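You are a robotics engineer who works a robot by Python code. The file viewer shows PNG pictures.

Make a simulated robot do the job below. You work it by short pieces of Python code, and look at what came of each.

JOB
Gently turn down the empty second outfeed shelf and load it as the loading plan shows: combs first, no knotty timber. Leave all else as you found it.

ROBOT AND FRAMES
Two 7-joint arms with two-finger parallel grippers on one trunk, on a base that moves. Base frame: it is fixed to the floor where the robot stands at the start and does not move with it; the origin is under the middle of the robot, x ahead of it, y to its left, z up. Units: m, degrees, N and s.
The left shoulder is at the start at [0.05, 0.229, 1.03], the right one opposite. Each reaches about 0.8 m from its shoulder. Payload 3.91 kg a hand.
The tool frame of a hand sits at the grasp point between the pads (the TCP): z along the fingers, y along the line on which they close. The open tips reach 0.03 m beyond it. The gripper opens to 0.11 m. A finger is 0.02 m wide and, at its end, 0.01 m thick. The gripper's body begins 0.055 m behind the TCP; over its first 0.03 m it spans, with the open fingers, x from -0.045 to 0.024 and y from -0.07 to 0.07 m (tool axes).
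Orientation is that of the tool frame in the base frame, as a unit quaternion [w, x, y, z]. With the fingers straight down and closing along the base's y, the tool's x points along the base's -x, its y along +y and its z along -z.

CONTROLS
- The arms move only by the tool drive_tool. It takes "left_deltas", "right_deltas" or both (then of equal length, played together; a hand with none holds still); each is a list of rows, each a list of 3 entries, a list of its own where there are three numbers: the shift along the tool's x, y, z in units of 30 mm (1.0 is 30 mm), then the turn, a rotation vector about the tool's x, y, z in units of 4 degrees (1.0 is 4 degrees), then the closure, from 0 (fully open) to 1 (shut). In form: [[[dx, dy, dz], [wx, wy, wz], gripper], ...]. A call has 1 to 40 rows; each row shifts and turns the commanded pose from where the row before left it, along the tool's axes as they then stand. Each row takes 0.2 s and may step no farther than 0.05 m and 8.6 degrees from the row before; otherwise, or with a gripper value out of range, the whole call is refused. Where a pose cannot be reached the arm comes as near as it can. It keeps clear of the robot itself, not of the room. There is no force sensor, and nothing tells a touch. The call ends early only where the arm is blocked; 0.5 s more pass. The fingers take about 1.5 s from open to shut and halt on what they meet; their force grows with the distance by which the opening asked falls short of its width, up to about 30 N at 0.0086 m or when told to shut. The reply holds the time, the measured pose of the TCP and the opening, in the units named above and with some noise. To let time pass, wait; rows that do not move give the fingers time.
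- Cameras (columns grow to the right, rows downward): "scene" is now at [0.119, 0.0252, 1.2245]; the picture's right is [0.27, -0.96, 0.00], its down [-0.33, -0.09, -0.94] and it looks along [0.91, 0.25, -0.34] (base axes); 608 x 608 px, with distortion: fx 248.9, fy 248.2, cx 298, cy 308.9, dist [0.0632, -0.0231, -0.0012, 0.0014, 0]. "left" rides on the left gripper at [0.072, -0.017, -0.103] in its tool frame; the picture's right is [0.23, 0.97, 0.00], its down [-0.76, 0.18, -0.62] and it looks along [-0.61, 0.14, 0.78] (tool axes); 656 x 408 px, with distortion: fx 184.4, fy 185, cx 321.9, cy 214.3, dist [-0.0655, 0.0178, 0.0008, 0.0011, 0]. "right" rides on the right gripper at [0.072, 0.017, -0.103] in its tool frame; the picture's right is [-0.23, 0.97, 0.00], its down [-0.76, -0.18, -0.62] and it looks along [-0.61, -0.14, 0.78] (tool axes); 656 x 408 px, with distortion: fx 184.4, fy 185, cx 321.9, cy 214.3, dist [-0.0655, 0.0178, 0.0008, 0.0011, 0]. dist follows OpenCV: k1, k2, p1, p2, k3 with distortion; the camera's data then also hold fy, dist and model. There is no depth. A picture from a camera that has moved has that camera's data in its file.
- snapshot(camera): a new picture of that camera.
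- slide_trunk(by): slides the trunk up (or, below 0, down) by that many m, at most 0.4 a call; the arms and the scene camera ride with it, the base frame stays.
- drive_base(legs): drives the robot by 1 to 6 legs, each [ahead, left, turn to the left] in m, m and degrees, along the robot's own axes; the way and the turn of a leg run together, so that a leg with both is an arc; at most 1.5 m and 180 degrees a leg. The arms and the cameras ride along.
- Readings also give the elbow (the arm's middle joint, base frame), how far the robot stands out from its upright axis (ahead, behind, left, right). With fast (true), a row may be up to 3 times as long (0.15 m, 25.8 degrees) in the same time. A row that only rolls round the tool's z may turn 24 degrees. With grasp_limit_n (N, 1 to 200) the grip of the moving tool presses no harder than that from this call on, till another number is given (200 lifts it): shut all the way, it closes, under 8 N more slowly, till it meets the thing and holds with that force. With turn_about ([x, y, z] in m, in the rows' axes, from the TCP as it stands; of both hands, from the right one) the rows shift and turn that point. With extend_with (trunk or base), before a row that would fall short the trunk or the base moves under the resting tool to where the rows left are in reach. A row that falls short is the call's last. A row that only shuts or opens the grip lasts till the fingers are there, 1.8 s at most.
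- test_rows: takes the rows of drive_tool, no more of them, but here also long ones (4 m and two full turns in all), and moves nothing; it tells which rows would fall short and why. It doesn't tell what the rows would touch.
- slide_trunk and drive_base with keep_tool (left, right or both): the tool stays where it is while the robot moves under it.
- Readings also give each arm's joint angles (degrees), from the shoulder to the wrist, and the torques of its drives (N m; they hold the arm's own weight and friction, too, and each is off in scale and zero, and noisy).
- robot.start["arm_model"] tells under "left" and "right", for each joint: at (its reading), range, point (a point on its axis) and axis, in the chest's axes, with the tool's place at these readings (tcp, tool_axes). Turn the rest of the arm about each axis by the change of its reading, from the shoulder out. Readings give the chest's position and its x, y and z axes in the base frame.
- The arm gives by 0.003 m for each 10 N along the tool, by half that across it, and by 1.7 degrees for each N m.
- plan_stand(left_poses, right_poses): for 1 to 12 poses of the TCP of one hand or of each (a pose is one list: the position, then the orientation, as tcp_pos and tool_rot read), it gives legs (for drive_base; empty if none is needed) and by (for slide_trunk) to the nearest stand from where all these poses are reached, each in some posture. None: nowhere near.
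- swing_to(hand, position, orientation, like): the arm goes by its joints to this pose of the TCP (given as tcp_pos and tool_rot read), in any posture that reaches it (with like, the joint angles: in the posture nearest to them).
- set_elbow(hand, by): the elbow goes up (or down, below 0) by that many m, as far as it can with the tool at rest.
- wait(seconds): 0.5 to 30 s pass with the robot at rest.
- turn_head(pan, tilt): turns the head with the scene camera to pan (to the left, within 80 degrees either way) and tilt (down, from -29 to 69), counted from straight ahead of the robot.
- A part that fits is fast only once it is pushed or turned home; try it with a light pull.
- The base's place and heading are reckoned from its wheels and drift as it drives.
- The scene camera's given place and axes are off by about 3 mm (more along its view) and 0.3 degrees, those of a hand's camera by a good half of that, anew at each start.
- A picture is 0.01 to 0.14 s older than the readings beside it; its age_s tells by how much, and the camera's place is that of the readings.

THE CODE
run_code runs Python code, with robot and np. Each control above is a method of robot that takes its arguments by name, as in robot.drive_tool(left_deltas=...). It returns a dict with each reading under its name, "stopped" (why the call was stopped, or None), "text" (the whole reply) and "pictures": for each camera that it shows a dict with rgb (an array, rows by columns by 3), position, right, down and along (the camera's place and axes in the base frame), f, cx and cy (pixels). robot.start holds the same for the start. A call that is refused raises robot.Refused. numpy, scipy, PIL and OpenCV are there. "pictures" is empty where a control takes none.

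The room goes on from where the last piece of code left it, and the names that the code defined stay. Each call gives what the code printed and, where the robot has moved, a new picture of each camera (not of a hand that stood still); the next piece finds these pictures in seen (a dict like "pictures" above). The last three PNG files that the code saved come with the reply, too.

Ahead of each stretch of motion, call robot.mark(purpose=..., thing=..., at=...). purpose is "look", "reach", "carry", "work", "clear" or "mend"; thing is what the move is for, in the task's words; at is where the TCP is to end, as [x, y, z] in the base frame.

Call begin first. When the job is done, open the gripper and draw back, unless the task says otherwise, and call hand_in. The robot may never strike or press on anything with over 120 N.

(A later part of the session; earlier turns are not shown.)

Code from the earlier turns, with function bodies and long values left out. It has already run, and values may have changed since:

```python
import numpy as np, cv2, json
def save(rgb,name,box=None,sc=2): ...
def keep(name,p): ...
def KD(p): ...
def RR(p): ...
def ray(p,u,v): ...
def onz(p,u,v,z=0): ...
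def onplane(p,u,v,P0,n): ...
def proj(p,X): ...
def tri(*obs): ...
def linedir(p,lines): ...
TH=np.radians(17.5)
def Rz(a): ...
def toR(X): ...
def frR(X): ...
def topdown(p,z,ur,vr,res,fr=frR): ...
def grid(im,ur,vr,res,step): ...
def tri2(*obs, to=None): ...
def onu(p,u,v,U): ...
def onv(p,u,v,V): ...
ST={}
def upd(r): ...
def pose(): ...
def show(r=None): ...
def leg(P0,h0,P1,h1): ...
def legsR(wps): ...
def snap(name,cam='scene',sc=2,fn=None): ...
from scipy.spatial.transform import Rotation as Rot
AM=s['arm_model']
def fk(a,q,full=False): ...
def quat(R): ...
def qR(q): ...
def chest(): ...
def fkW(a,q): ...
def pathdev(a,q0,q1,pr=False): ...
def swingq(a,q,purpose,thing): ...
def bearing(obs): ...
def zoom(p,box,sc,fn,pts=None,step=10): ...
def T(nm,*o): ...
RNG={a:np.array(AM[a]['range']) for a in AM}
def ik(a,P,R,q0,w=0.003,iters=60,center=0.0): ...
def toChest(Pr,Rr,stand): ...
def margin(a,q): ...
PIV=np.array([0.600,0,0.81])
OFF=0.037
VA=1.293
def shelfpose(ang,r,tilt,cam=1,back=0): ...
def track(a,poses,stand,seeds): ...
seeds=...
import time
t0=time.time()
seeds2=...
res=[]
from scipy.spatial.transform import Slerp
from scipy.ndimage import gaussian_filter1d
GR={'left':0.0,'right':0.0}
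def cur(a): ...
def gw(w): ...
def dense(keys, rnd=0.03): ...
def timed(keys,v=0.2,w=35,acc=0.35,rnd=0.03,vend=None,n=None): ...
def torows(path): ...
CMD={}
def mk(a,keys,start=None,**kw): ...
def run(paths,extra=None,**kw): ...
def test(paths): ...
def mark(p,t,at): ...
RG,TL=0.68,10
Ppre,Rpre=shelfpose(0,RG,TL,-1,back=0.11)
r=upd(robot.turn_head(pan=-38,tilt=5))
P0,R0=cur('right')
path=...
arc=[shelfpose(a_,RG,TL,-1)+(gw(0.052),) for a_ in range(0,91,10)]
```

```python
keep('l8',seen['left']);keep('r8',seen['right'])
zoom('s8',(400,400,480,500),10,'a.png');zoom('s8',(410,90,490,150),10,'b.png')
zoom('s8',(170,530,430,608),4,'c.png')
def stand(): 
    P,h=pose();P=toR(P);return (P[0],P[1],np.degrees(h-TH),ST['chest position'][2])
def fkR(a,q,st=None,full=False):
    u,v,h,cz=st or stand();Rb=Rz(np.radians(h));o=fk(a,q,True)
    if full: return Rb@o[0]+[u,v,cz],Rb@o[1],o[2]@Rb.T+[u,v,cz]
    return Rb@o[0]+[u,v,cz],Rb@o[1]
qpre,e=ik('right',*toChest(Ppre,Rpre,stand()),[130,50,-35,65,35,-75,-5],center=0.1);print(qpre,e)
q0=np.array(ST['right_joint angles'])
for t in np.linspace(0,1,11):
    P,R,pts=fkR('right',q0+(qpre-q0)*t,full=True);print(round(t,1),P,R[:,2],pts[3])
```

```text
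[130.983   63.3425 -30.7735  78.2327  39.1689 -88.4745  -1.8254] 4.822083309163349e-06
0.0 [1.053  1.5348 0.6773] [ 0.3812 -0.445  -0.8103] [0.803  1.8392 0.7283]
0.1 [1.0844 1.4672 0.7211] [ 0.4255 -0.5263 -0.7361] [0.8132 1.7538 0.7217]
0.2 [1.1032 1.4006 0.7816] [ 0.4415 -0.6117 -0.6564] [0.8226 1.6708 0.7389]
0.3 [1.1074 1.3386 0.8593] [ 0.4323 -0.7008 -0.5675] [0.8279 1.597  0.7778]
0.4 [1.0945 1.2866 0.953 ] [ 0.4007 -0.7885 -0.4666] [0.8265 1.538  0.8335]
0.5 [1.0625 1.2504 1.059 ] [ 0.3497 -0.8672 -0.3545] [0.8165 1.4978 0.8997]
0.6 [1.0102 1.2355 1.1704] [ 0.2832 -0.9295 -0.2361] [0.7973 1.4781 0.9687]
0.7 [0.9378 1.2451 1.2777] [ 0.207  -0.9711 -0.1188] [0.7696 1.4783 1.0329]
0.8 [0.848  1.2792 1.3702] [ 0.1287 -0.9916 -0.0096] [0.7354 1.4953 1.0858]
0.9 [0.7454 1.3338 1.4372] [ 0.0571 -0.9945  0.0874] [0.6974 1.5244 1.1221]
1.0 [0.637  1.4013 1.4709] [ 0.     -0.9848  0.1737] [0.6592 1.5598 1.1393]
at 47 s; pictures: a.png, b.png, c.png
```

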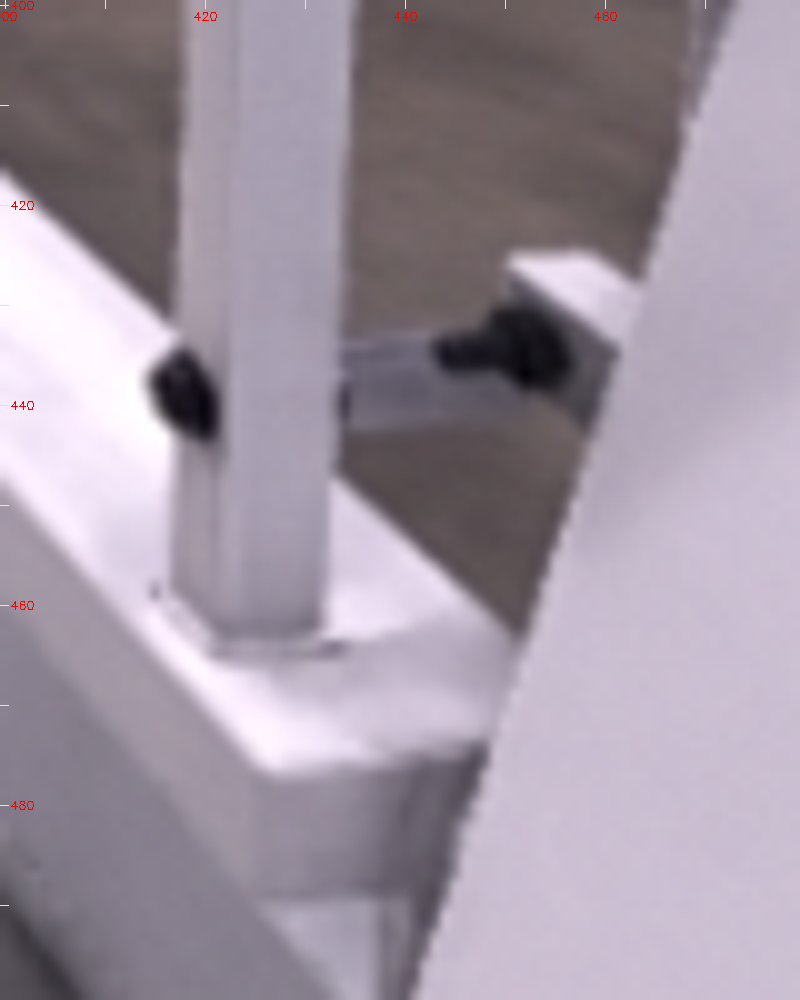

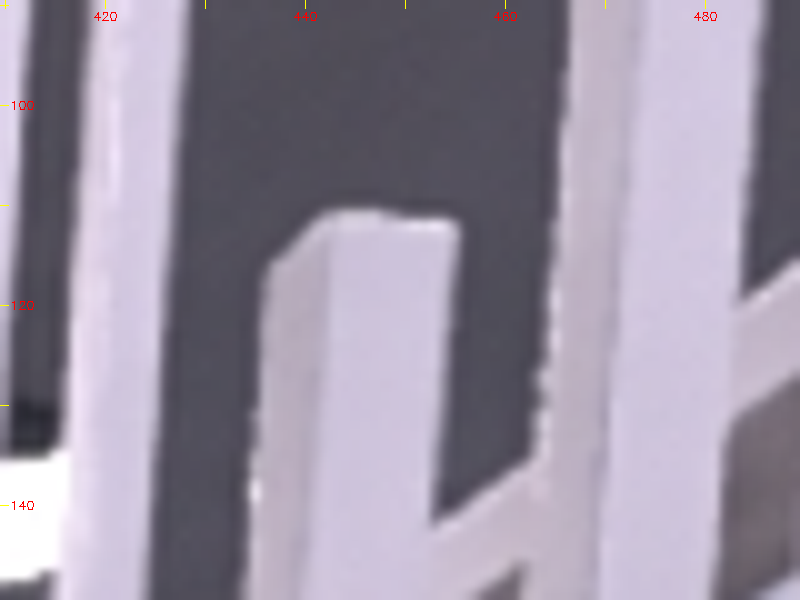

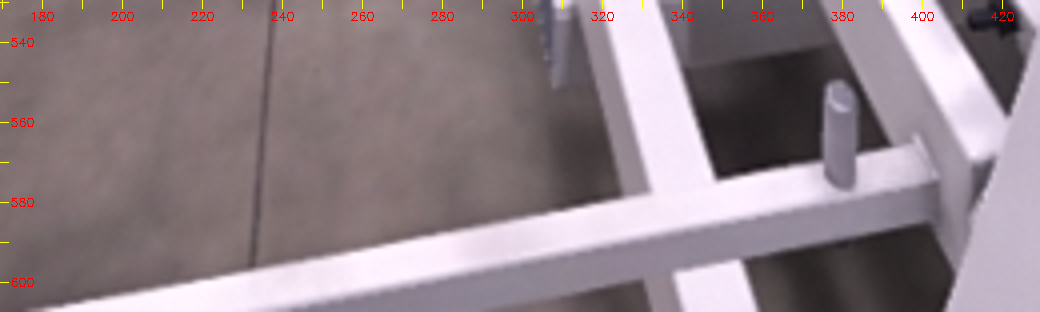

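```python
T('base front-near',('s7',450.5,466),('s8',421.5,463))
T('base back-near',('s7',464.5,467.5),('s8',431.8,462.5))
T('top front-near',('s7',494,56),('s8',442.5,111))
T('top back-near',('s7',514,53),('s8',455.3,111.5))
T('beam corner',('s7',450,478),('s8',426,476))
print('arm1 near top edge',tri2(('s8',240,602),('r8',280,191),to=lambda X:toR(X)[[1,0,2]]))
for V in(1.29,1.30,1.31): print(V,[onv('s8',*uv,V)[[0,2]] for uv in [(421.5,463),(431.8,462.5),(442.5,111),(455.3,111.5),(240,602),(403,574),(403,584)]])
keys=[]
for t in np.linspace(0.1,1,10):
    P,R=fkR('right',q0+(qpre-q0)*t); 
    if t>0.75: P[1]=max(P[1],1.40-(1-t)*0.25)
    elif t>0.35: P[1]=max(P[1],1.30+max(0,t-0.6)*0.2)
    keys.append((P,R,gw(0.052)*min(1,t*1.5)))
keys[-1]=(Ppre,Rpre,gw(0.052))
path=mk('right',keys,rnd=0.08,v=0.22)
r=test({'right':path+arc})
```

```text
base front-near [0.6549 1.3134 0.8411] [0.0017, 0.0017]
base back-near [0.6285 1.3123 0.8403] [0.0005, 0.0005]
top front-near [0.6514 1.3196 1.5978] [0.0002, 0.0002]
top back-near [0.6207 1.3165 1.6009] [0.0003, 0.0003]
beam corner [0.6665 1.3441 0.8367] [0.0007, 0.0007]
arm1 near top edge (array([1.2856, 0.55  ]), array([-0.,  0.]))
1.29 [array([0.6379, 0.8243]), array([0.6108, 0.8228]), array([0.629 , 1.6184]), array([0.599 , 1.6201]), array([1.0686, 0.5559]), array([0.6794, 0.5455]), array([0.6786, 0.5184])]
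1.3 [array([0.6454, 0.8324]), array([0.6188, 0.831 ]), array([0.6366, 1.6114]), array([0.6072, 1.613 ]), array([1.0678, 0.5691]), array([0.6861, 0.559 ]), array([0.6852, 0.5324])]
1.31 [array([0.6528, 0.8405]), array([0.6267, 0.8391]), array([0.6442, 1.6043]), array([0.6153, 1.6059]), array([1.067 , 0.5823]), array([0.6927, 0.5724]), array([0.6919, 0.5463])]
every row is in reach
at 47 s; pictures: scene
```

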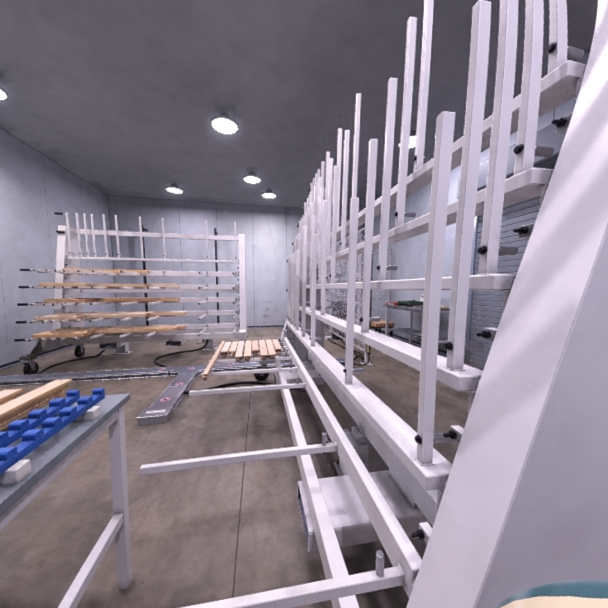

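```python
PIV=np.array([0.592,0,0.81])
Ppre,Rpre=shelfpose(0,RG,TL,-1,back=0.11)
keys[-1]=(Ppre,Rpre,gw(0.052))
path=mk('right',keys,rnd=0.08,v=0.22)
mark('reach','second outfeed shelf',Ppre)
r=run({'right':path});print(ST['right_joint torques'])
snap('s9');snap('r9','right',fn='a.png');zoom('s9',(380,60,608,330),4,'b.png')
```

```text
right rows 28 err mm [1.8 2.8 0.7] deg [-0.2 -0.1 -0.1]
t 52.9 stopped None | base R [1.028  1.9313] -61.5 | chest z 1.0294 out [0.397, 0.295, 0.295, 0.647]
  left R [1.3451 1.693  0.6797] w 0.1099 q [-17.9, 2.5, -10.1, 131.9, 0.4, -78.0, 0.4] elb [1.2259 2.0667 0.7283]
  right R [0.6308 1.4041 1.4716] w 0.0523 q [123.9, 39.3, 7.9, 77.8, 6.3, -98.6, -26.1] elb [0.7631 1.5203 1.1779]
[5.39, -6.15, -2.01, 0.31, 0.31, 1.0, -0.01]
at 53 s; pictures: scene, right, a.png, b.png
```

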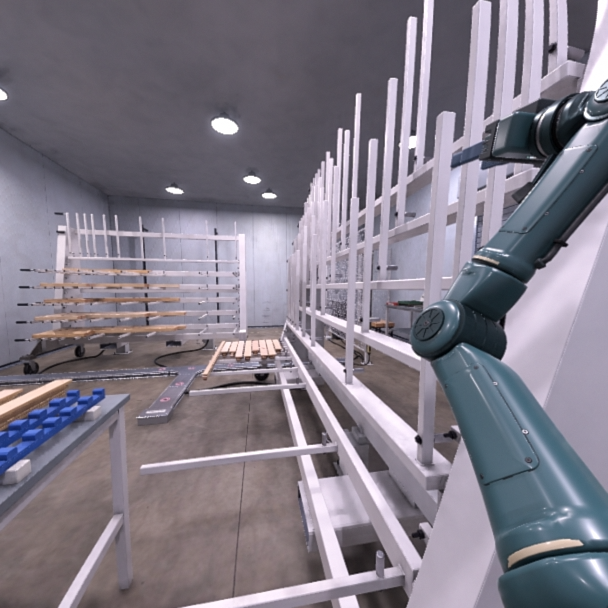

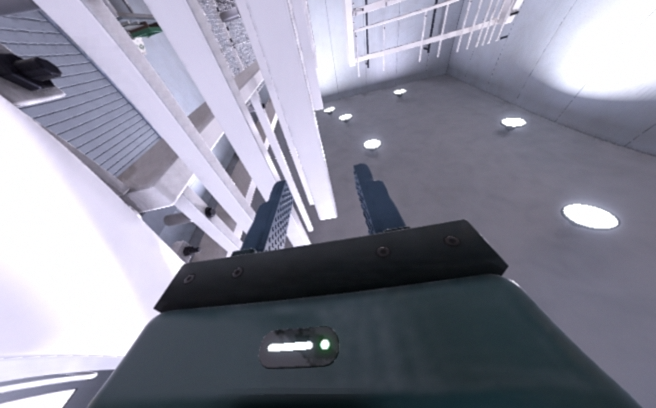

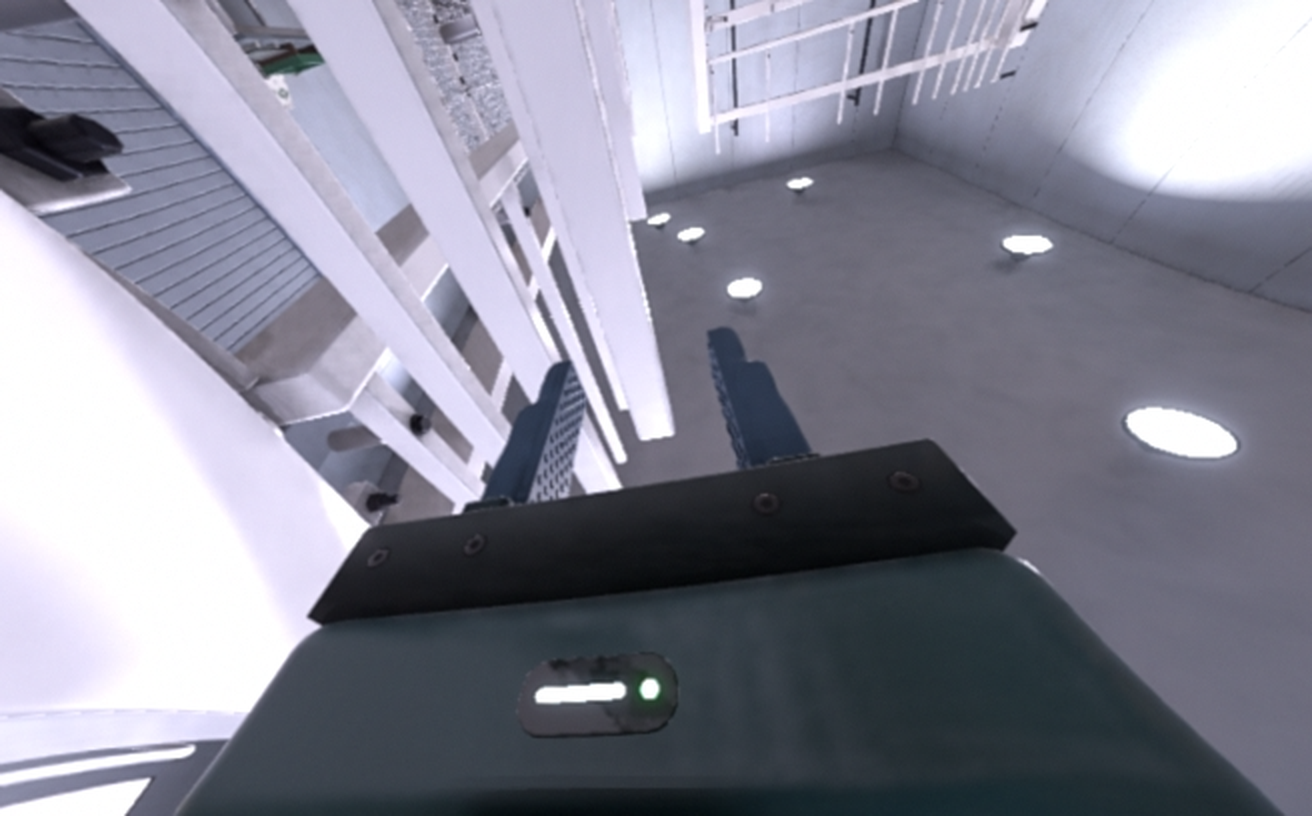

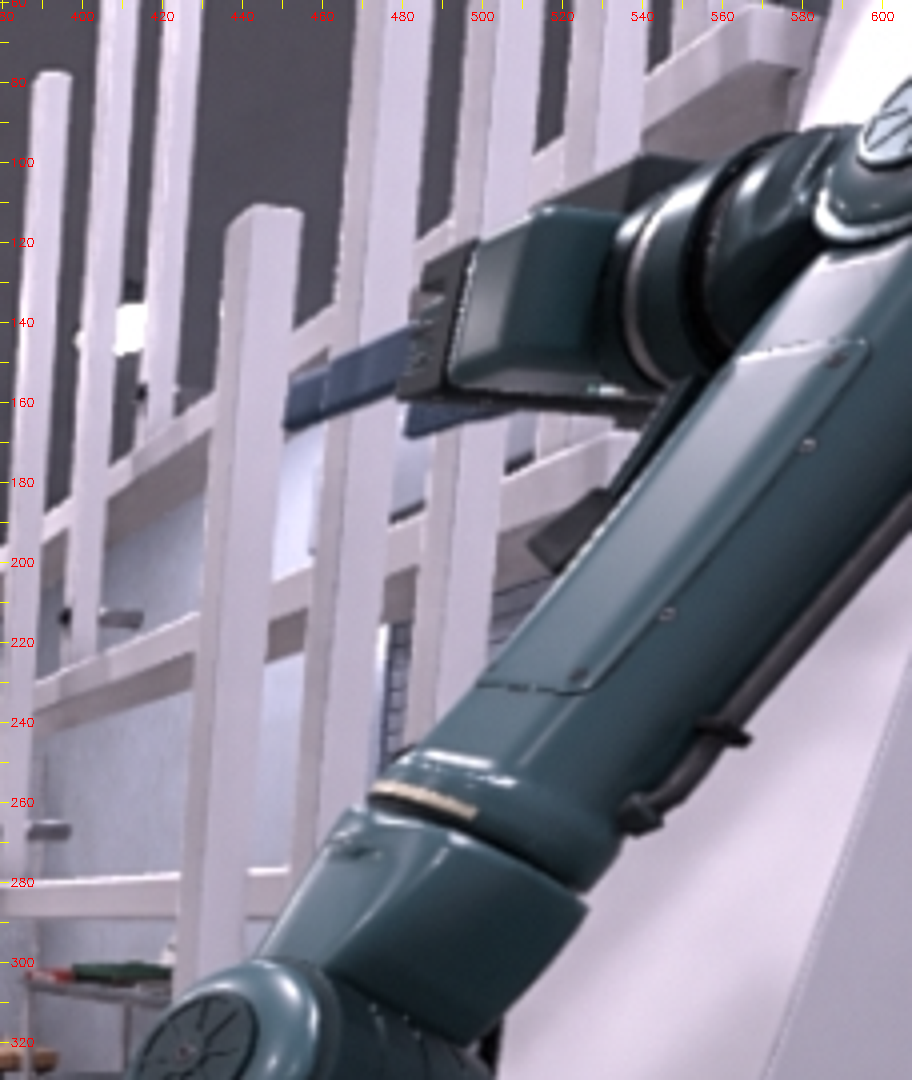

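```python
A=T('top front-near',('s9',442.5,111),('r9',336.8,217.5))
B=T('top back-near',('s9',455.3,111.5),('r9',319.5,220))
V=(A[1]+B[1])/2
print([onv('r9',*uv,V) for uv in [(316,116),(279,116),(286.5,0),(235,0)]])
print('arm3',[onv('r9',*uv,V) for uv in [(143,0),(187,0),(244,116)]])
print([onv('s9',*uv,V) for uv in [(421.5,463),(431.8,462.5)]])
Pg,Rg=shelfpose(0,RG,TL,-1)
zoom('r9',(200,0,420,260),4,'a.png',pts=[[frR(Pg)]]+[frR([[u_,V,1.3],[u_,V,1.61]]) for u_ in (A[0],B[0])])
```

```text
top front-near [0.628  1.2914 1.6199] [0.0023, 0.0023]
top back-near [0.5976 1.2899 1.6216] [0.0013, 0.0013]
[array([0.6327, 1.2906, 1.457 ]), array([0.5955, 1.2906, 1.4475]), array([0.6317, 1.2906, 1.3721]), array([0.5954, 1.2906, 1.3637])]
arm3 [array([0.5321, 1.2906, 1.3501]), array([0.5621, 1.2906, 1.3562]), array([0.5605, 1.2906, 1.4382])]
[array([0.6385, 1.2906, 0.8251]), array([0.6115, 1.2906, 0.8236])]
at 53 s; pictures: a.png
```

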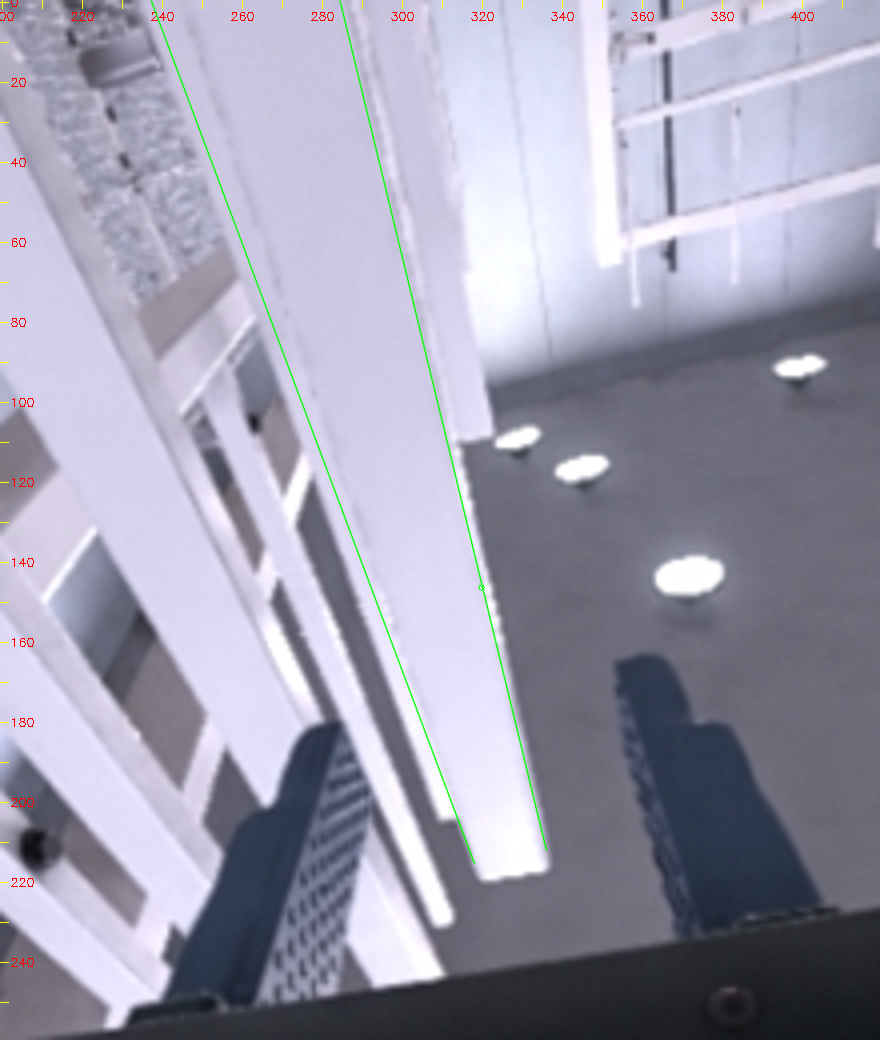

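```python
PIV=np.array([0.587,0,0.80]);OFF=0.040;VA=1.272;A0=-0.9
Pg,Rg=shelfpose(A0,RG,TL,-1);print(Pg)
Pm,_=shelfpose(A0,RG,TL,-1,back=0.075)
mark('reach','second outfeed shelf',Pg)
path=mk('right',[(Pm,Rg),(Pg,Rg)],v=0.10,rnd=0.02)
r=run({'right':path},extra={'right':[[[0,0,0],[0,0,0],1.0]]});print(ST['right_joint torques'])
TQ=[(A0,ST['right_joint torques'],ST['right_joint angles'])]
snap('s10');snap('r10','right',fn='a.png');zoom('s10',(380,60,608,330),4,'b.png')
```

```text
[0.6163 1.272  1.4805]
right rows 9 err mm [-0.1 -1.2 -0. ] deg [ 0.1  0.2 -0.1]
t 55.6 stopped None | base R [1.028  1.9313] -61.5 | chest z 1.0294 out [0.423, 0.295, 0.295, 0.713]
  left R [1.3451 1.693  0.6797] w 0.1099 q [-17.9, 2.5, -10.1, 131.9, 0.4, -78.0, 0.4] elb [1.2259 2.0667 0.7283]
  right R [0.6163 1.2708 1.4805] w 0.0298 q [127.9, 39.7, 6.5, 47.3, 5.6, -71.8, -29.2] elb [0.7546 1.5309 1.1913]
[8.18, -7.96, -1.55, 1.92, 0.36, 0.92, -0.12]
at 56 s; pictures: scene, right, a.png, b.png
```

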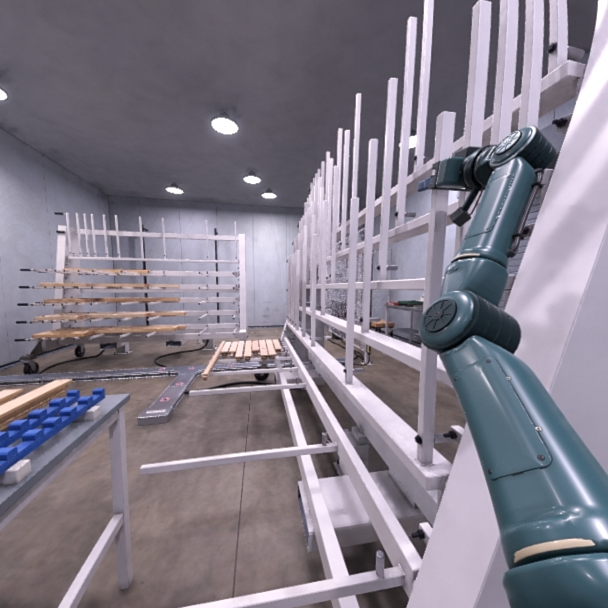

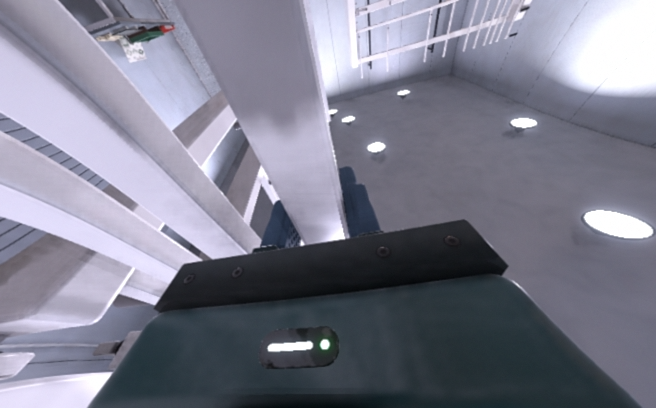

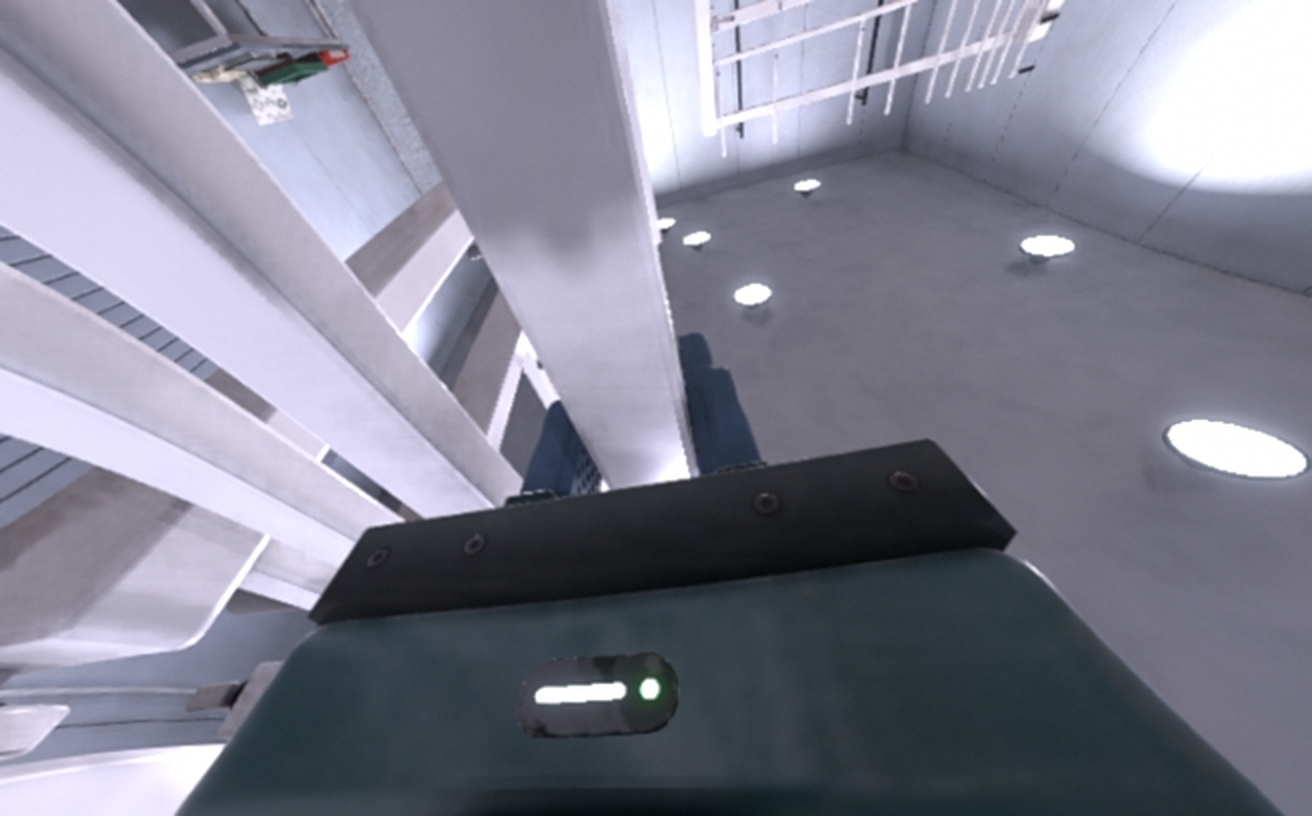

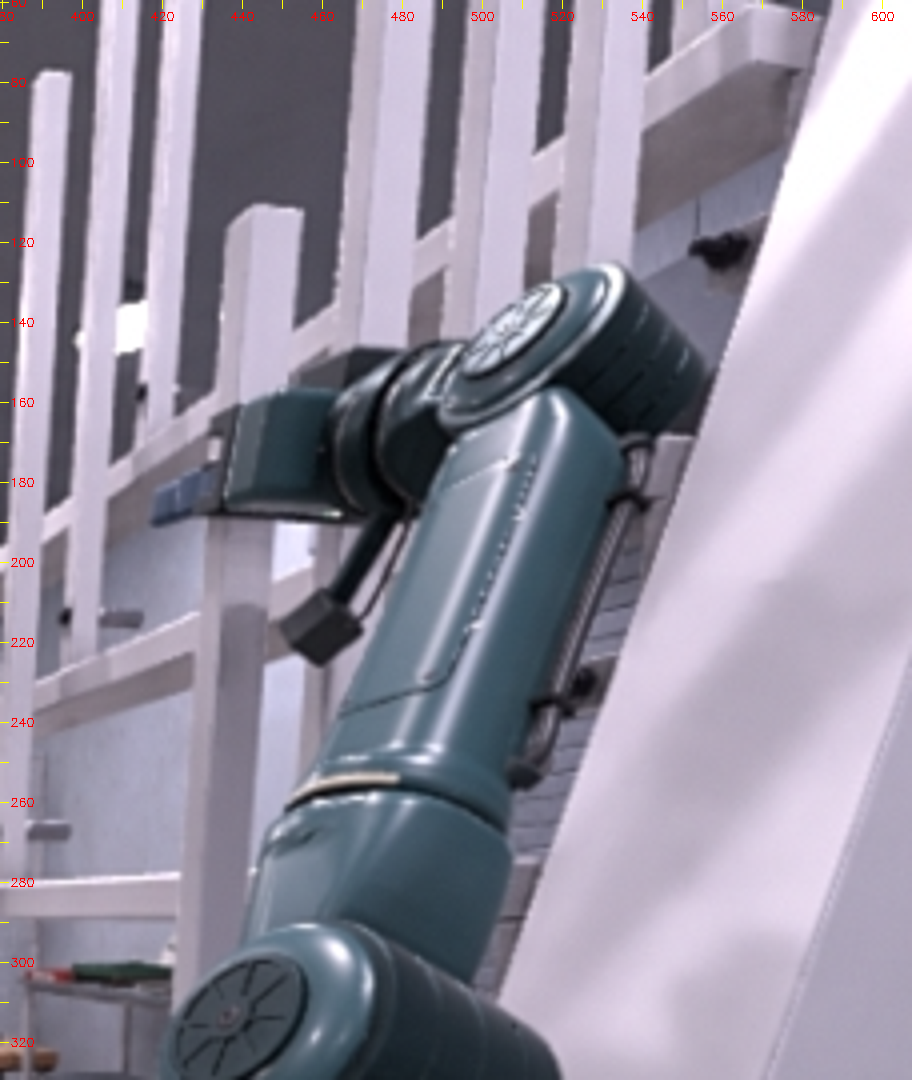

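```python
def arcpath(a0,a1,v,**kw):
    ks=[shelfpose(x,RG,TL,-1)+(1.0,) for x in np.linspace(a0,a1,max(2,int(abs(a1-a0))+1))]
    return timed(ks,v=v,rnd=0,**kw)
def polar():
    P,R=cur('right');d=P-PIV;rr=np.sqrt(d[0]**2+d[2]**2-OFF**2);ang=np.degrees(np.arctan2(d[0],d[2])-np.arctan2(OFF,rr))
    x=-R[:,0];return round(ang,2),round(rr,4),round(P[1],4),'tool ang',round(np.degrees(np.arctan2(x[0],x[2])),2)
test({'right':arcpath(A0,91,0.2)})
mark('work','second outfeed shelf',shelfpose(90,RG,TL,-1)[0])
r=run({'right':arcpath(A0,0.2,0.03)});print(polar(),ST['right_joint torques'])
if polar()[0]>-0.25 and not r['stopped'] and ST['right_grip_width']<0.032:
    r=run({'right':arcpath(0.2,45,0.13,acc=0.12)});print(polar(),ST['right_joint torques'])
snap('s11');snap('r11','right')
```

```text
every row is in reach
right rows 3 err mm [-1.7 -0.7 -1.2] deg [ 0.2 -0.1 -0.2]
t 56.7 stopped None | base R [1.0282 1.9314] -61.5 | chest z 1.0293 out [0.428, 0.295, 0.295, 0.703]
  left R [1.345  1.6931 0.6797] w 0.1099 q [-17.9, 2.5, -10.1, 131.9, 0.4, -78.0, 0.4] elb [1.2259 2.0667 0.7283]
  right R [0.6276 1.2713 1.4787] w 0.0298 q [126.0, 38.9, 6.5, 49.9, 5.7, -72.7, -28.7] elb [0.7639 1.5203 1.1854]
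(np.float64(0.05), np.float64(0.6787), np.float64(1.2713), 'tool ang', np.float64(0.14)) [7.2, -9.6, -2.04, 2.03, 0.77, 0.83, 0.06]
STOPPED stopped in row 23 (right hand): the arm was blocked; the commanded pose is now the measured one
right rows 24 err mm [  75.7   -2.7 -113.8] deg [ 2.1 10.2  1. ]
t 63.5 stopped stopped in row 23 (right hand): the arm was blocked; the commanded pose is now the measured one | base R [1.0281 1.9313] -61.4 | chest z 1.0286 out [0.695, 0.295, 0.295, 0.349]
  left R [1.3498 1.6896 0.6754] w 0.1099 q [-17.8, 2.5, -10.1, 132.0, 0.4, -78.2, 0.4] elb [1.2285 2.0659 0.728 ]
  right R [1.1718 1.2693 1.1387] w 0.1099 q [64.0, 12.6, -31.8, 96.3, -22.4, -76.7, -14.6] elb [0.9359 1.503  0.9128]
(np.float64(56.53), np.float64(0.6746), np.float64(1.2693), 'tool ang', np.float64(54.82)) [51.46, 13.54, 23.23, 17.53, -10.46, 4.77, 0.86]
at 65 s; pictures: scene, right, left
```

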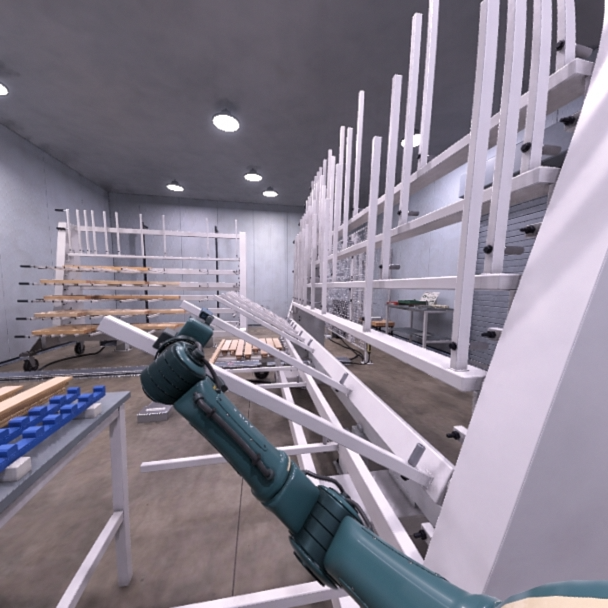

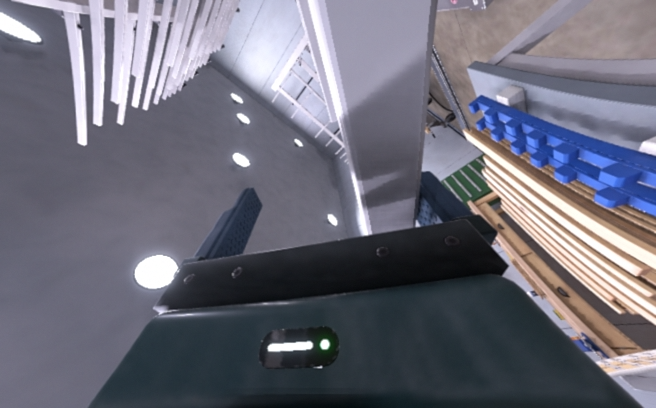

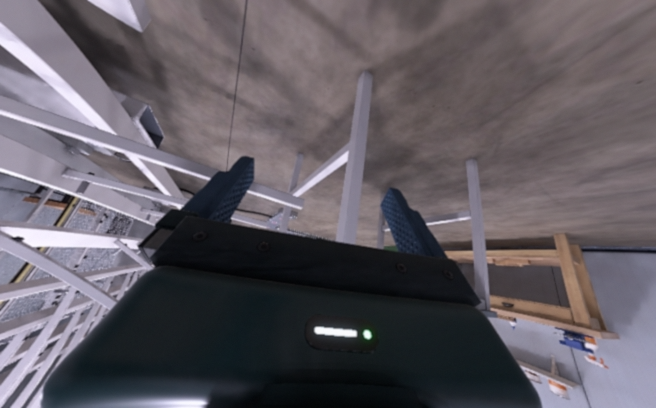

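```python
snap('s12');show();print(polar(),ST['right_joint torques'],ST['left_joint torques'])
print(r['text'][:600])
def jac(a,q,pt=None):
    p,R,pts,axs=fk(a,q,True);pt=p if pt is None else p+R@np.array(pt)
    return np.vstack([np.cross(axs,pt-pts).T,axs.T])
# gravity model fitted from the unloaded readings
GD=[('left',[139.1,29.5,-88.6,90.5,135.7,-112.4,71.1],[9.5,-0.6,4.25,-3.7,0.08,0.03,0.05]),
('right',[150.9,19.6,-112.1,65.1,-38.3,115.2,-133.9],[9.46,-0.4,3.0,-3.4,0.01,-0.02,-0.06]),
('right',[123.9,39.3,7.9,77.8,6.3,-98.6,-26.1],[5.39,-6.15,-2.01,0.31,0.31,1.0,-0.01]),
('right',[127.9,39.7,6.5,47.3,5.6,-71.8,-29.2],[8.18,-7.96,-1.55,1.92,0.36,0.92,-0.12]),
('left',ST['left_joint angles'],ST['left_joint torques'])]
def greg(a,q):
    p,R,pts,axs=fk(a,q,True);C=[]
    for pt,nj in[(pts[3],3),(pts[5],5),(p,7)]:
        c=np.cross(axs,pt-pts)[:,2]*9.81;c[nj:]=0;C.append(c)
    return np.array(C).T
A=np.vstack([greg(a,q) for a,q,t in GD]);b=np.concatenate([t for a,q,t in GD]);GM=np.linalg.lstsq(A,b,rcond=None)[0];print(GM,np.std(A@GM-b))
def force(a,pt=None):
    q=ST[a+'_joint angles'];t=np.array(ST[a+'_joint torques'])-greg(a,q)@GM;J=jac(a,q,pt);W=np.array([1,1,1,1.5,4,4,4.])
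    F=np.linalg.lstsq((J[:3].T)*W[:,None],t*W,rcond=None)[0];return Rz(np.radians(stand()[2]))@F,t-J[:3].T@F
F,e=force('right',[0,0.055,0]);print('force by hand',F,np.linalg.norm(F),e)
print(cur('right')[1])
zoom('s12',(80,280,460,520),3,'a.png')
```

```text
t 63.5 stopped None | base R [1.0281 1.9313] -61.4 | chest z 1.0286 out [0.695, 0.295, 0.295, 0.349]
  left R [1.3498 1.6896 0.6754] w 0.1099 q [-17.8, 2.5, -10.1, 132.0, 0.4, -78.2, 0.4] elb [1.2285 2.0659 0.728 ]
  right R [1.1718 1.2693 1.1387] w 0.1099 q [64.0, 12.6, -31.8, 96.3, -22.4, -76.7, -14.6] elb [0.9359 1.503  0.9128]
(np.float64(56.53), np.float64(0.6746), np.float64(1.2693), 'tool ang', np.float64(54.82)) [51.46, 13.54, 23.23, 17.53, -10.46, 4.77, 0.86] [2.91, -0.57, 0.12, 5.22, 0.06, 0.53, 0.02]
clock: 63.5
left_tcp_pos: [0.7792, 2.0173, 0.6754]
left_tool_rot: [0.265, 0.43, 0.85, -0.151]
left_grip_width: 0.1099
left_joint angles: [-17.8, 2.5, -10.1, 132.0, 0.4, -78.2, 0.4]
left_joint torques: [2.91, -0.57, 0.12, 5.22, 0.06, 0.53, 0.02]
left_elbow: [0.5504, 2.3397, 0.728]
right_tcp_pos: [0.7359, 1.5629, 1.1387]
right_tool_rot: [0.371, 0.049, 0.683, -0.627]
right_grip_width: 0.1099
right_joint angles: [64.0, 12.6, -31.8, 96.3, -22.4, -76.7, -14.6]
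right_joint torques: [51.46, 13.54, 23.23, 17.53, -10.46, 4.77, 0.86]
right_elbow: [0.4406, 1.7149, 0.9128]
right joints allow a turn about t
[2.3228 1.2635 0.5826] 0.3075843244123275
force by hand [-30.9854   2.2721  54.4155] 62.66017998657029 [ 2.4351  2.7807  1.3535  0.0978  0.7627 -0.234   0.4821]
[[-0.8063  0.5705  0.1563]
 [-0.1635  0.0389 -0.9858]
 [-0.5684 -0.8204  0.0619]]
at 67 s; pictures: a.png
```

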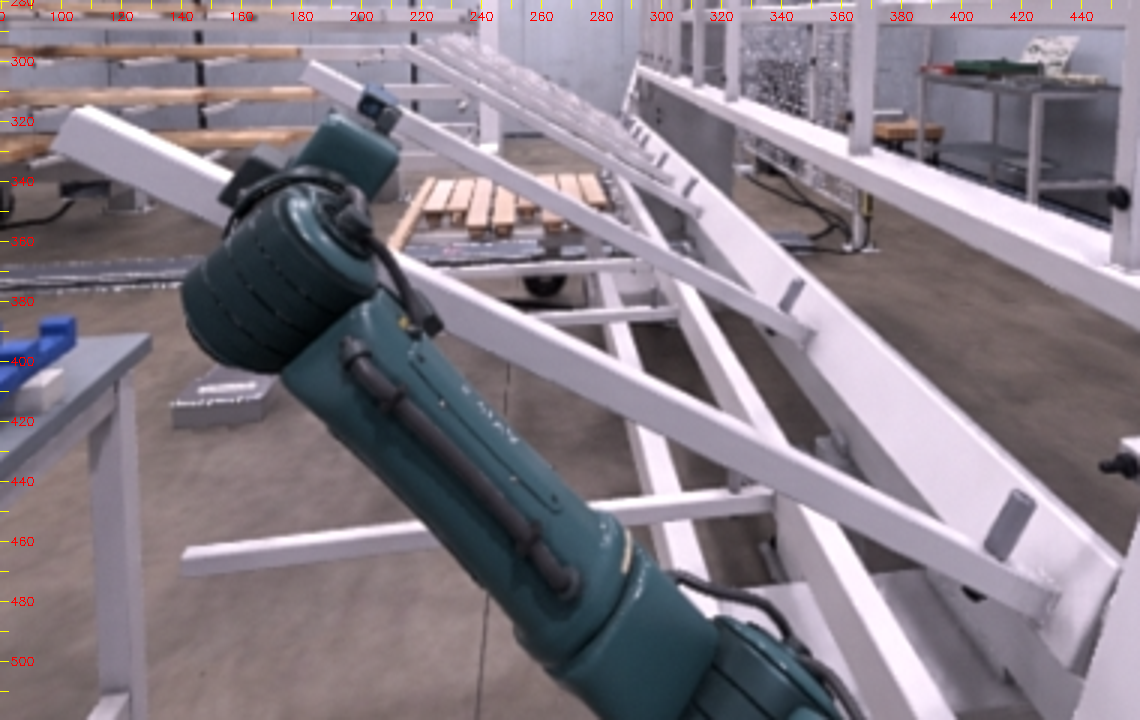

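```python
print(r['text'][600:])
zoom('s12',(85,295,165,365),12,'a.png')
Pr,Rr=cur('right');c=Pr+0.055*Rr[:,1]-0.01*Rr[:,0];d=c-PIV
TH2=np.degrees(np.arctan2(d[0],d[2])-np.arcsin(0.055/np.hypot(d[0],d[2])));print('bar angle',TH2)
def barpt(ang,r,off,v):
    t=np.radians(ang);return PIV+np.array([np.sin(t),0,np.cos(t)])*r+np.array([np.cos(t),0,-np.sin(t)])*off+[0,v,0]
def barbox(ang,v0=1.26,v1=1.29):
    return [frR([barpt(ang,0.03,0.025,v),barpt(ang,0.4,0.025,v),barpt(ang,0.6,0.025,v),barpt(ang,0.821,0.025,v),barpt(ang,0.821,0.055,v),barpt(ang,0.6,0.055,v),barpt(ang,0.4,0.055,v),barpt(ang,0.03,0.055,v)]) for v in(v0,v1)]
zoom('s12',(80,280,460,520),3,'b.png',pts=barbox(TH2))
zoom('r11',(250,0,520,260),4,'c.png',pts=[frR([barpt(TH2,r_,o,v) for r_ in np.linspace(0.55,0.82,15)]) for o,v in((0.025,1.29),(0.055,1.29),(0.025,1.26))])
RL=0.785
def lpose(ang,back=0,up=0,tilt=-4):
    P,R=shelfpose(ang,RL,tilt,1,back);t=np.radians(ang);return P+[0,0.006,0]-up*np.array([np.cos(t),0,-np.sin(t)]),R
for seed in([50,10,-20,60,0,-20,120],[50,10,-20,60,0,-20,-120],[50,10,-20,60,60,-20,60],[50,10,-20,60,-60,-20,-60]):
    o=track('left',[lpose(TH2,0.11)]+[lpose(x) for x in(TH2,70,80,91)],stand(),[seed]);print(seed,np.round(o[0][2]) if o else None)
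```

```text
he tool's z of: [120.0, -240.0]
trunk travel left (down, up): [-0.249, 0.254]
robot x, y, heading: [0.3998, 2.1511, -43.9]
stands out: [0.695, 0.295, 0.295, 0.349]
chest position: [0.4071, 2.1469, 1.0286]
chest axes: [[0.7187, -0.6953, -0.0088], [0.6953, 0.7187, -0.003], [0.0084, -0.004, 1.0]]
head pan, tilt: [-38.0, 5.0]
stopped in row 23 (right hand): the arm was blocked; the commanded pose is now the measured one
bar angle 59.830423669589976
[50, 10, -20, 60, 0, -20, 120] None
[50, 10, -20, 60, 0, -20, -120] None
[50, 10, -20, 60, 60, -20, 60] None
[50, 10, -20, 60, -60, -20, -60] None
at 67 s; pictures: a.png, b.png, c.png
```

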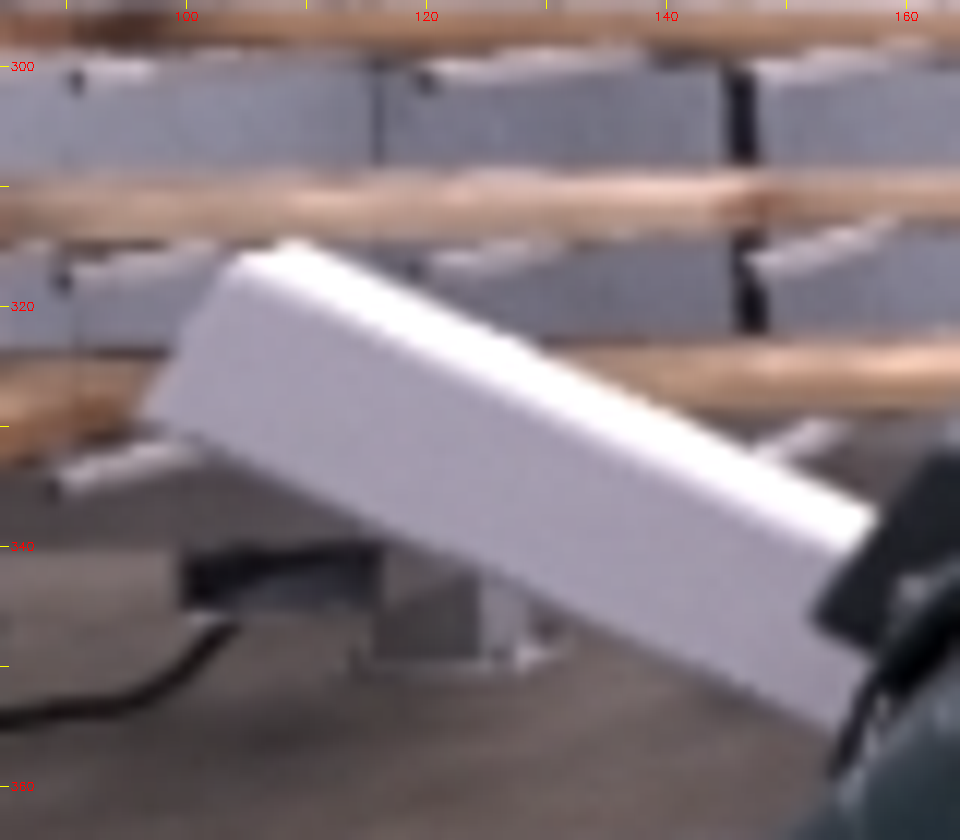

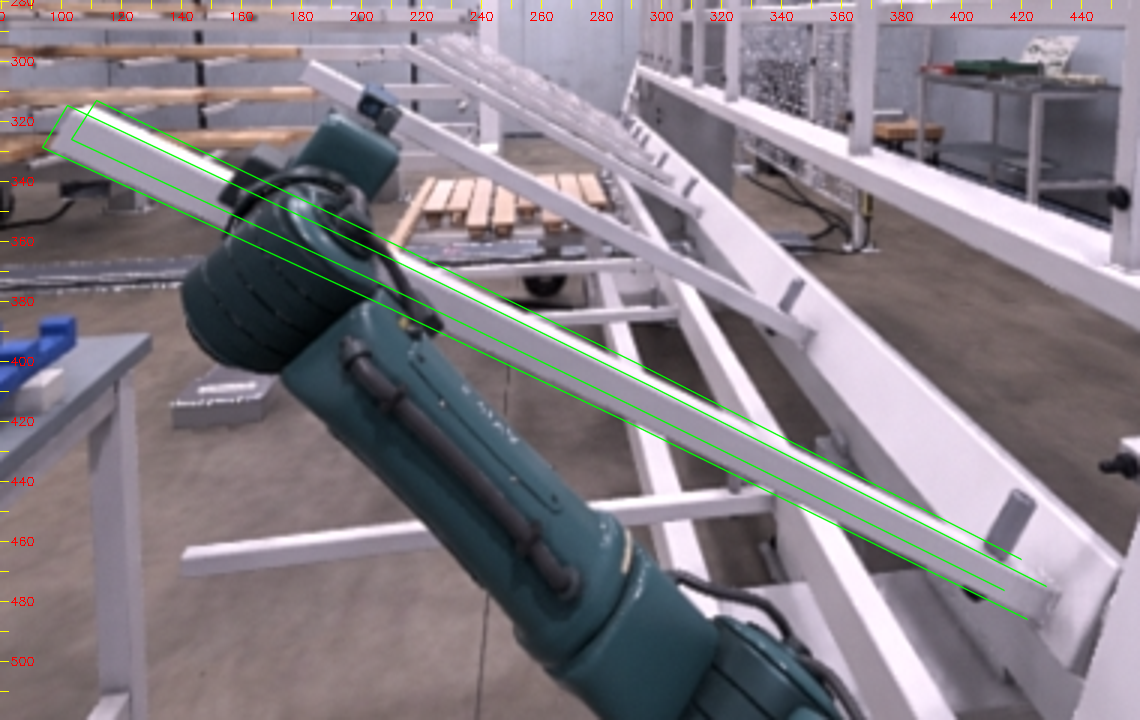

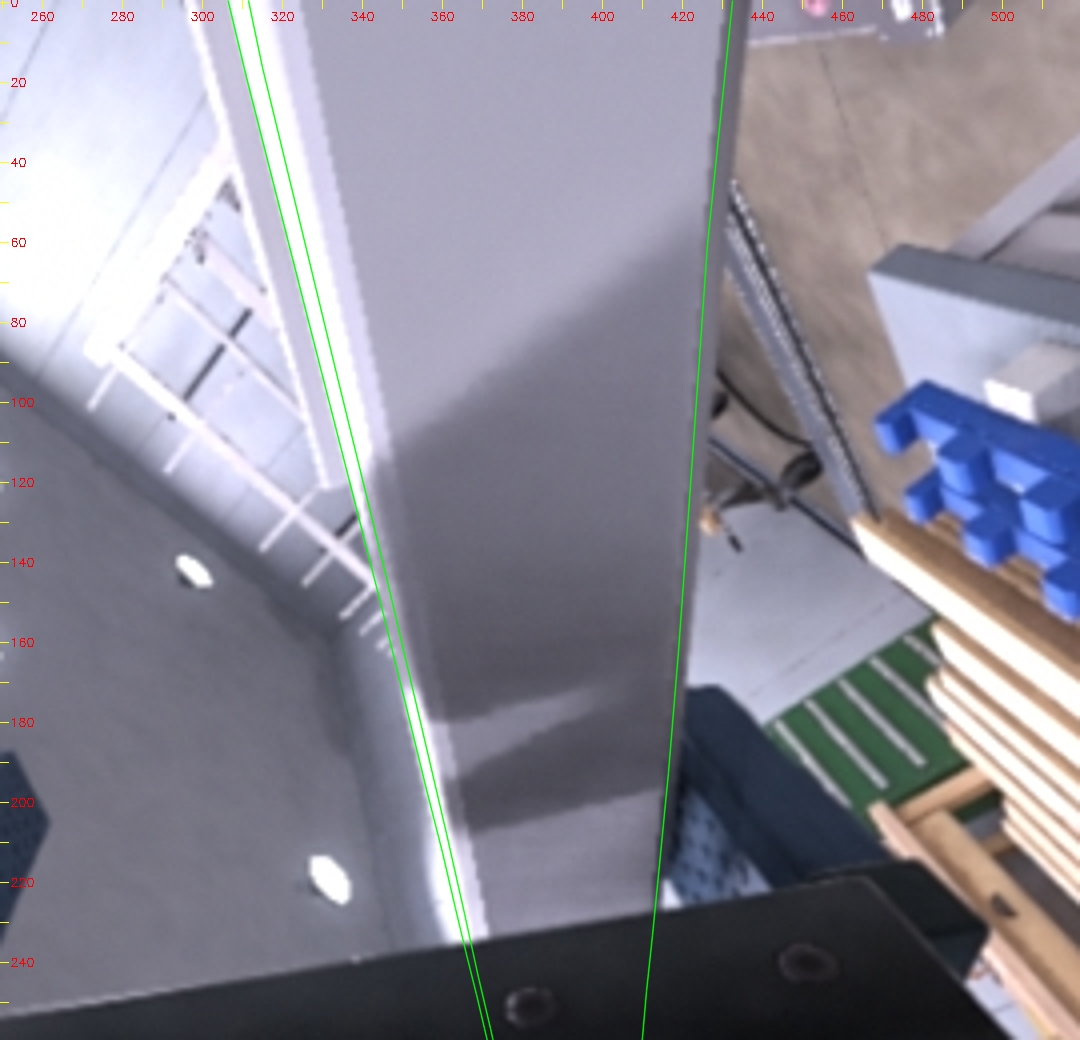

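```python
def stand():
    P,h=pose();C=toR(ST['chest position']);return (C[0],C[1],np.degrees(h-TH),C[2])
RL=0.782
def lpose(ang,back=0,up=0,tilt=-2):
    P,R=shelfpose(ang,RL,tilt,1,back);t=np.radians(ang);return P+[0,0.008,0]-up*np.array([np.cos(t),0,-np.sin(t)]),R
for seed in([50,10,-20,60,0,-20,120],[50,10,-20,60,0,-20,-120]):
    q=np.array(seed,float)
    for P,R in [lpose(TH2,0.11)]+[lpose(x) for x in(TH2,70,80,85,90)]:
        q,e=ik('left',*toChest(P,R,stand()),q,center=0.1);print(np.round(q),round(e,4))
    print()
```

```text
[ 70. -21.  20. 109. -21. -94. 170.] 0.5292
[ 78. -21.  32.  93. -26. -80. 170.] 0.6298
[ 63. -21.  37.  98. -14. -71. 170.] 0.6127
[ 52. -21.  45.  87.  11. -56. 170.] 0.5056
[ 46. -21.  33.  55.  45. -35. 170.] 0.1854
[ 46. -17.   7.  32. 101. -23. 150.] 0.0002

[  65.   -4.  -28.   97.   15.  -65. -103.] 0.0001
[  78.   -8.  -35.   64.   18.  -44. -100.] 0.0001
[ 62.  -1. -36.  68.  19. -31. -95.] 0.0
[ 52.   2. -39.  60.  23. -13. -91.] 0.0
[ 51.   2. -44.  50.  27.  -1. -89.] 0.0
[ 53.  -1. -55.  32.  32.  15. -81.] 0.0
at 67 s; pictures: none, as the robot has not moved
```

```python
Pl,Rl=lpose(TH2,0.10);qpre,e=ik('left',*toChest(Pl,Rl,stand()),[65,0,-35,97,20,-65,-100],center=0.1)
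q0=np.array(ST['left_joint angles']);keys=[]
Pr,Rr,ptr=fkR('right',ST['right_joint angles'],full=True);print(ptr[3],ptr[5],Pr)
for t in np.linspace(0.1,1,10):
    P,R,pts=fkR('left',q0+(qpre-q0)*t,full=True);print(round(t,1),P,R[:,2],'elb',pts[3],'wr',pts[5])
    P=P.copy();P[1]=max(P[1],1.385);keys.append((P,R,gw(0.07)*min(1,1.5*t)))
keys[-1]=(Pl,Rl,gw(0.07))
path=mk('left',keys,rnd=0.08,v=0.22,w=40)
r=test({'left':path+[lpose(TH2)+(gw(0.07),)]})
```

```text
[0.9411 1.497  0.9103] [1.1422 1.4568 1.1302] [1.1731 1.2698 1.1431]
0.1 [1.3549 1.6343 0.7061] [ 0.1529 -0.6558 -0.7393] elb [1.2523 2.0213 0.7195] wr [1.3259 1.7589 0.8466]
0.2 [1.3554 1.5842 0.7415] [ 0.1362 -0.7377 -0.6613] elb [1.2736 1.9796 0.7185] wr [1.3296 1.7243 0.8672]
0.3 [1.3538 1.5385 0.7827] [ 0.1171 -0.8069 -0.5789] elb [1.2947 1.9383 0.7245] wr [1.3316 1.6918 0.8928]
0.4 [1.35   1.4981 0.8289] [ 0.096  -0.8639 -0.4945] elb [1.3152 1.8982 0.7374] wr [1.3318 1.6622 0.9229]
0.5 [1.344  1.4632 0.879 ] [ 0.0737 -0.9092 -0.4098] elb [1.3344 1.8604 0.7569] wr [1.33   1.6359 0.957 ]
0.6 [1.3359 1.4343 0.9322] [ 0.0509 -0.9439 -0.3264] elb [1.352  1.8255 0.7826] wr [1.3262 1.6136 0.9943]
0.7 [1.3259 1.4115 0.9876] [ 0.0285 -0.969  -0.2452] elb [1.3676 1.7945 0.8138] wr [1.3205 1.5956 1.0343]
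0.8 [1.3141 1.3949 1.0445] [ 0.007  -0.986  -0.1667] elb [1.3808 1.7679 0.8498] wr [1.3127 1.5822 1.0762]
0.9 [1.3008 1.3844 1.1021] [-0.0127 -0.9958 -0.091 ] elb [1.3912 1.7464 0.8898] wr [1.3032 1.5736 1.1195]
1.0 [1.2862 1.3799 1.1602] [-0.0302 -0.9994 -0.0176] elb [1.3986 1.7304 0.9329] wr [1.2919 1.5698 1.1636]
every row is in reach
at 69 s; pictures: scene
```

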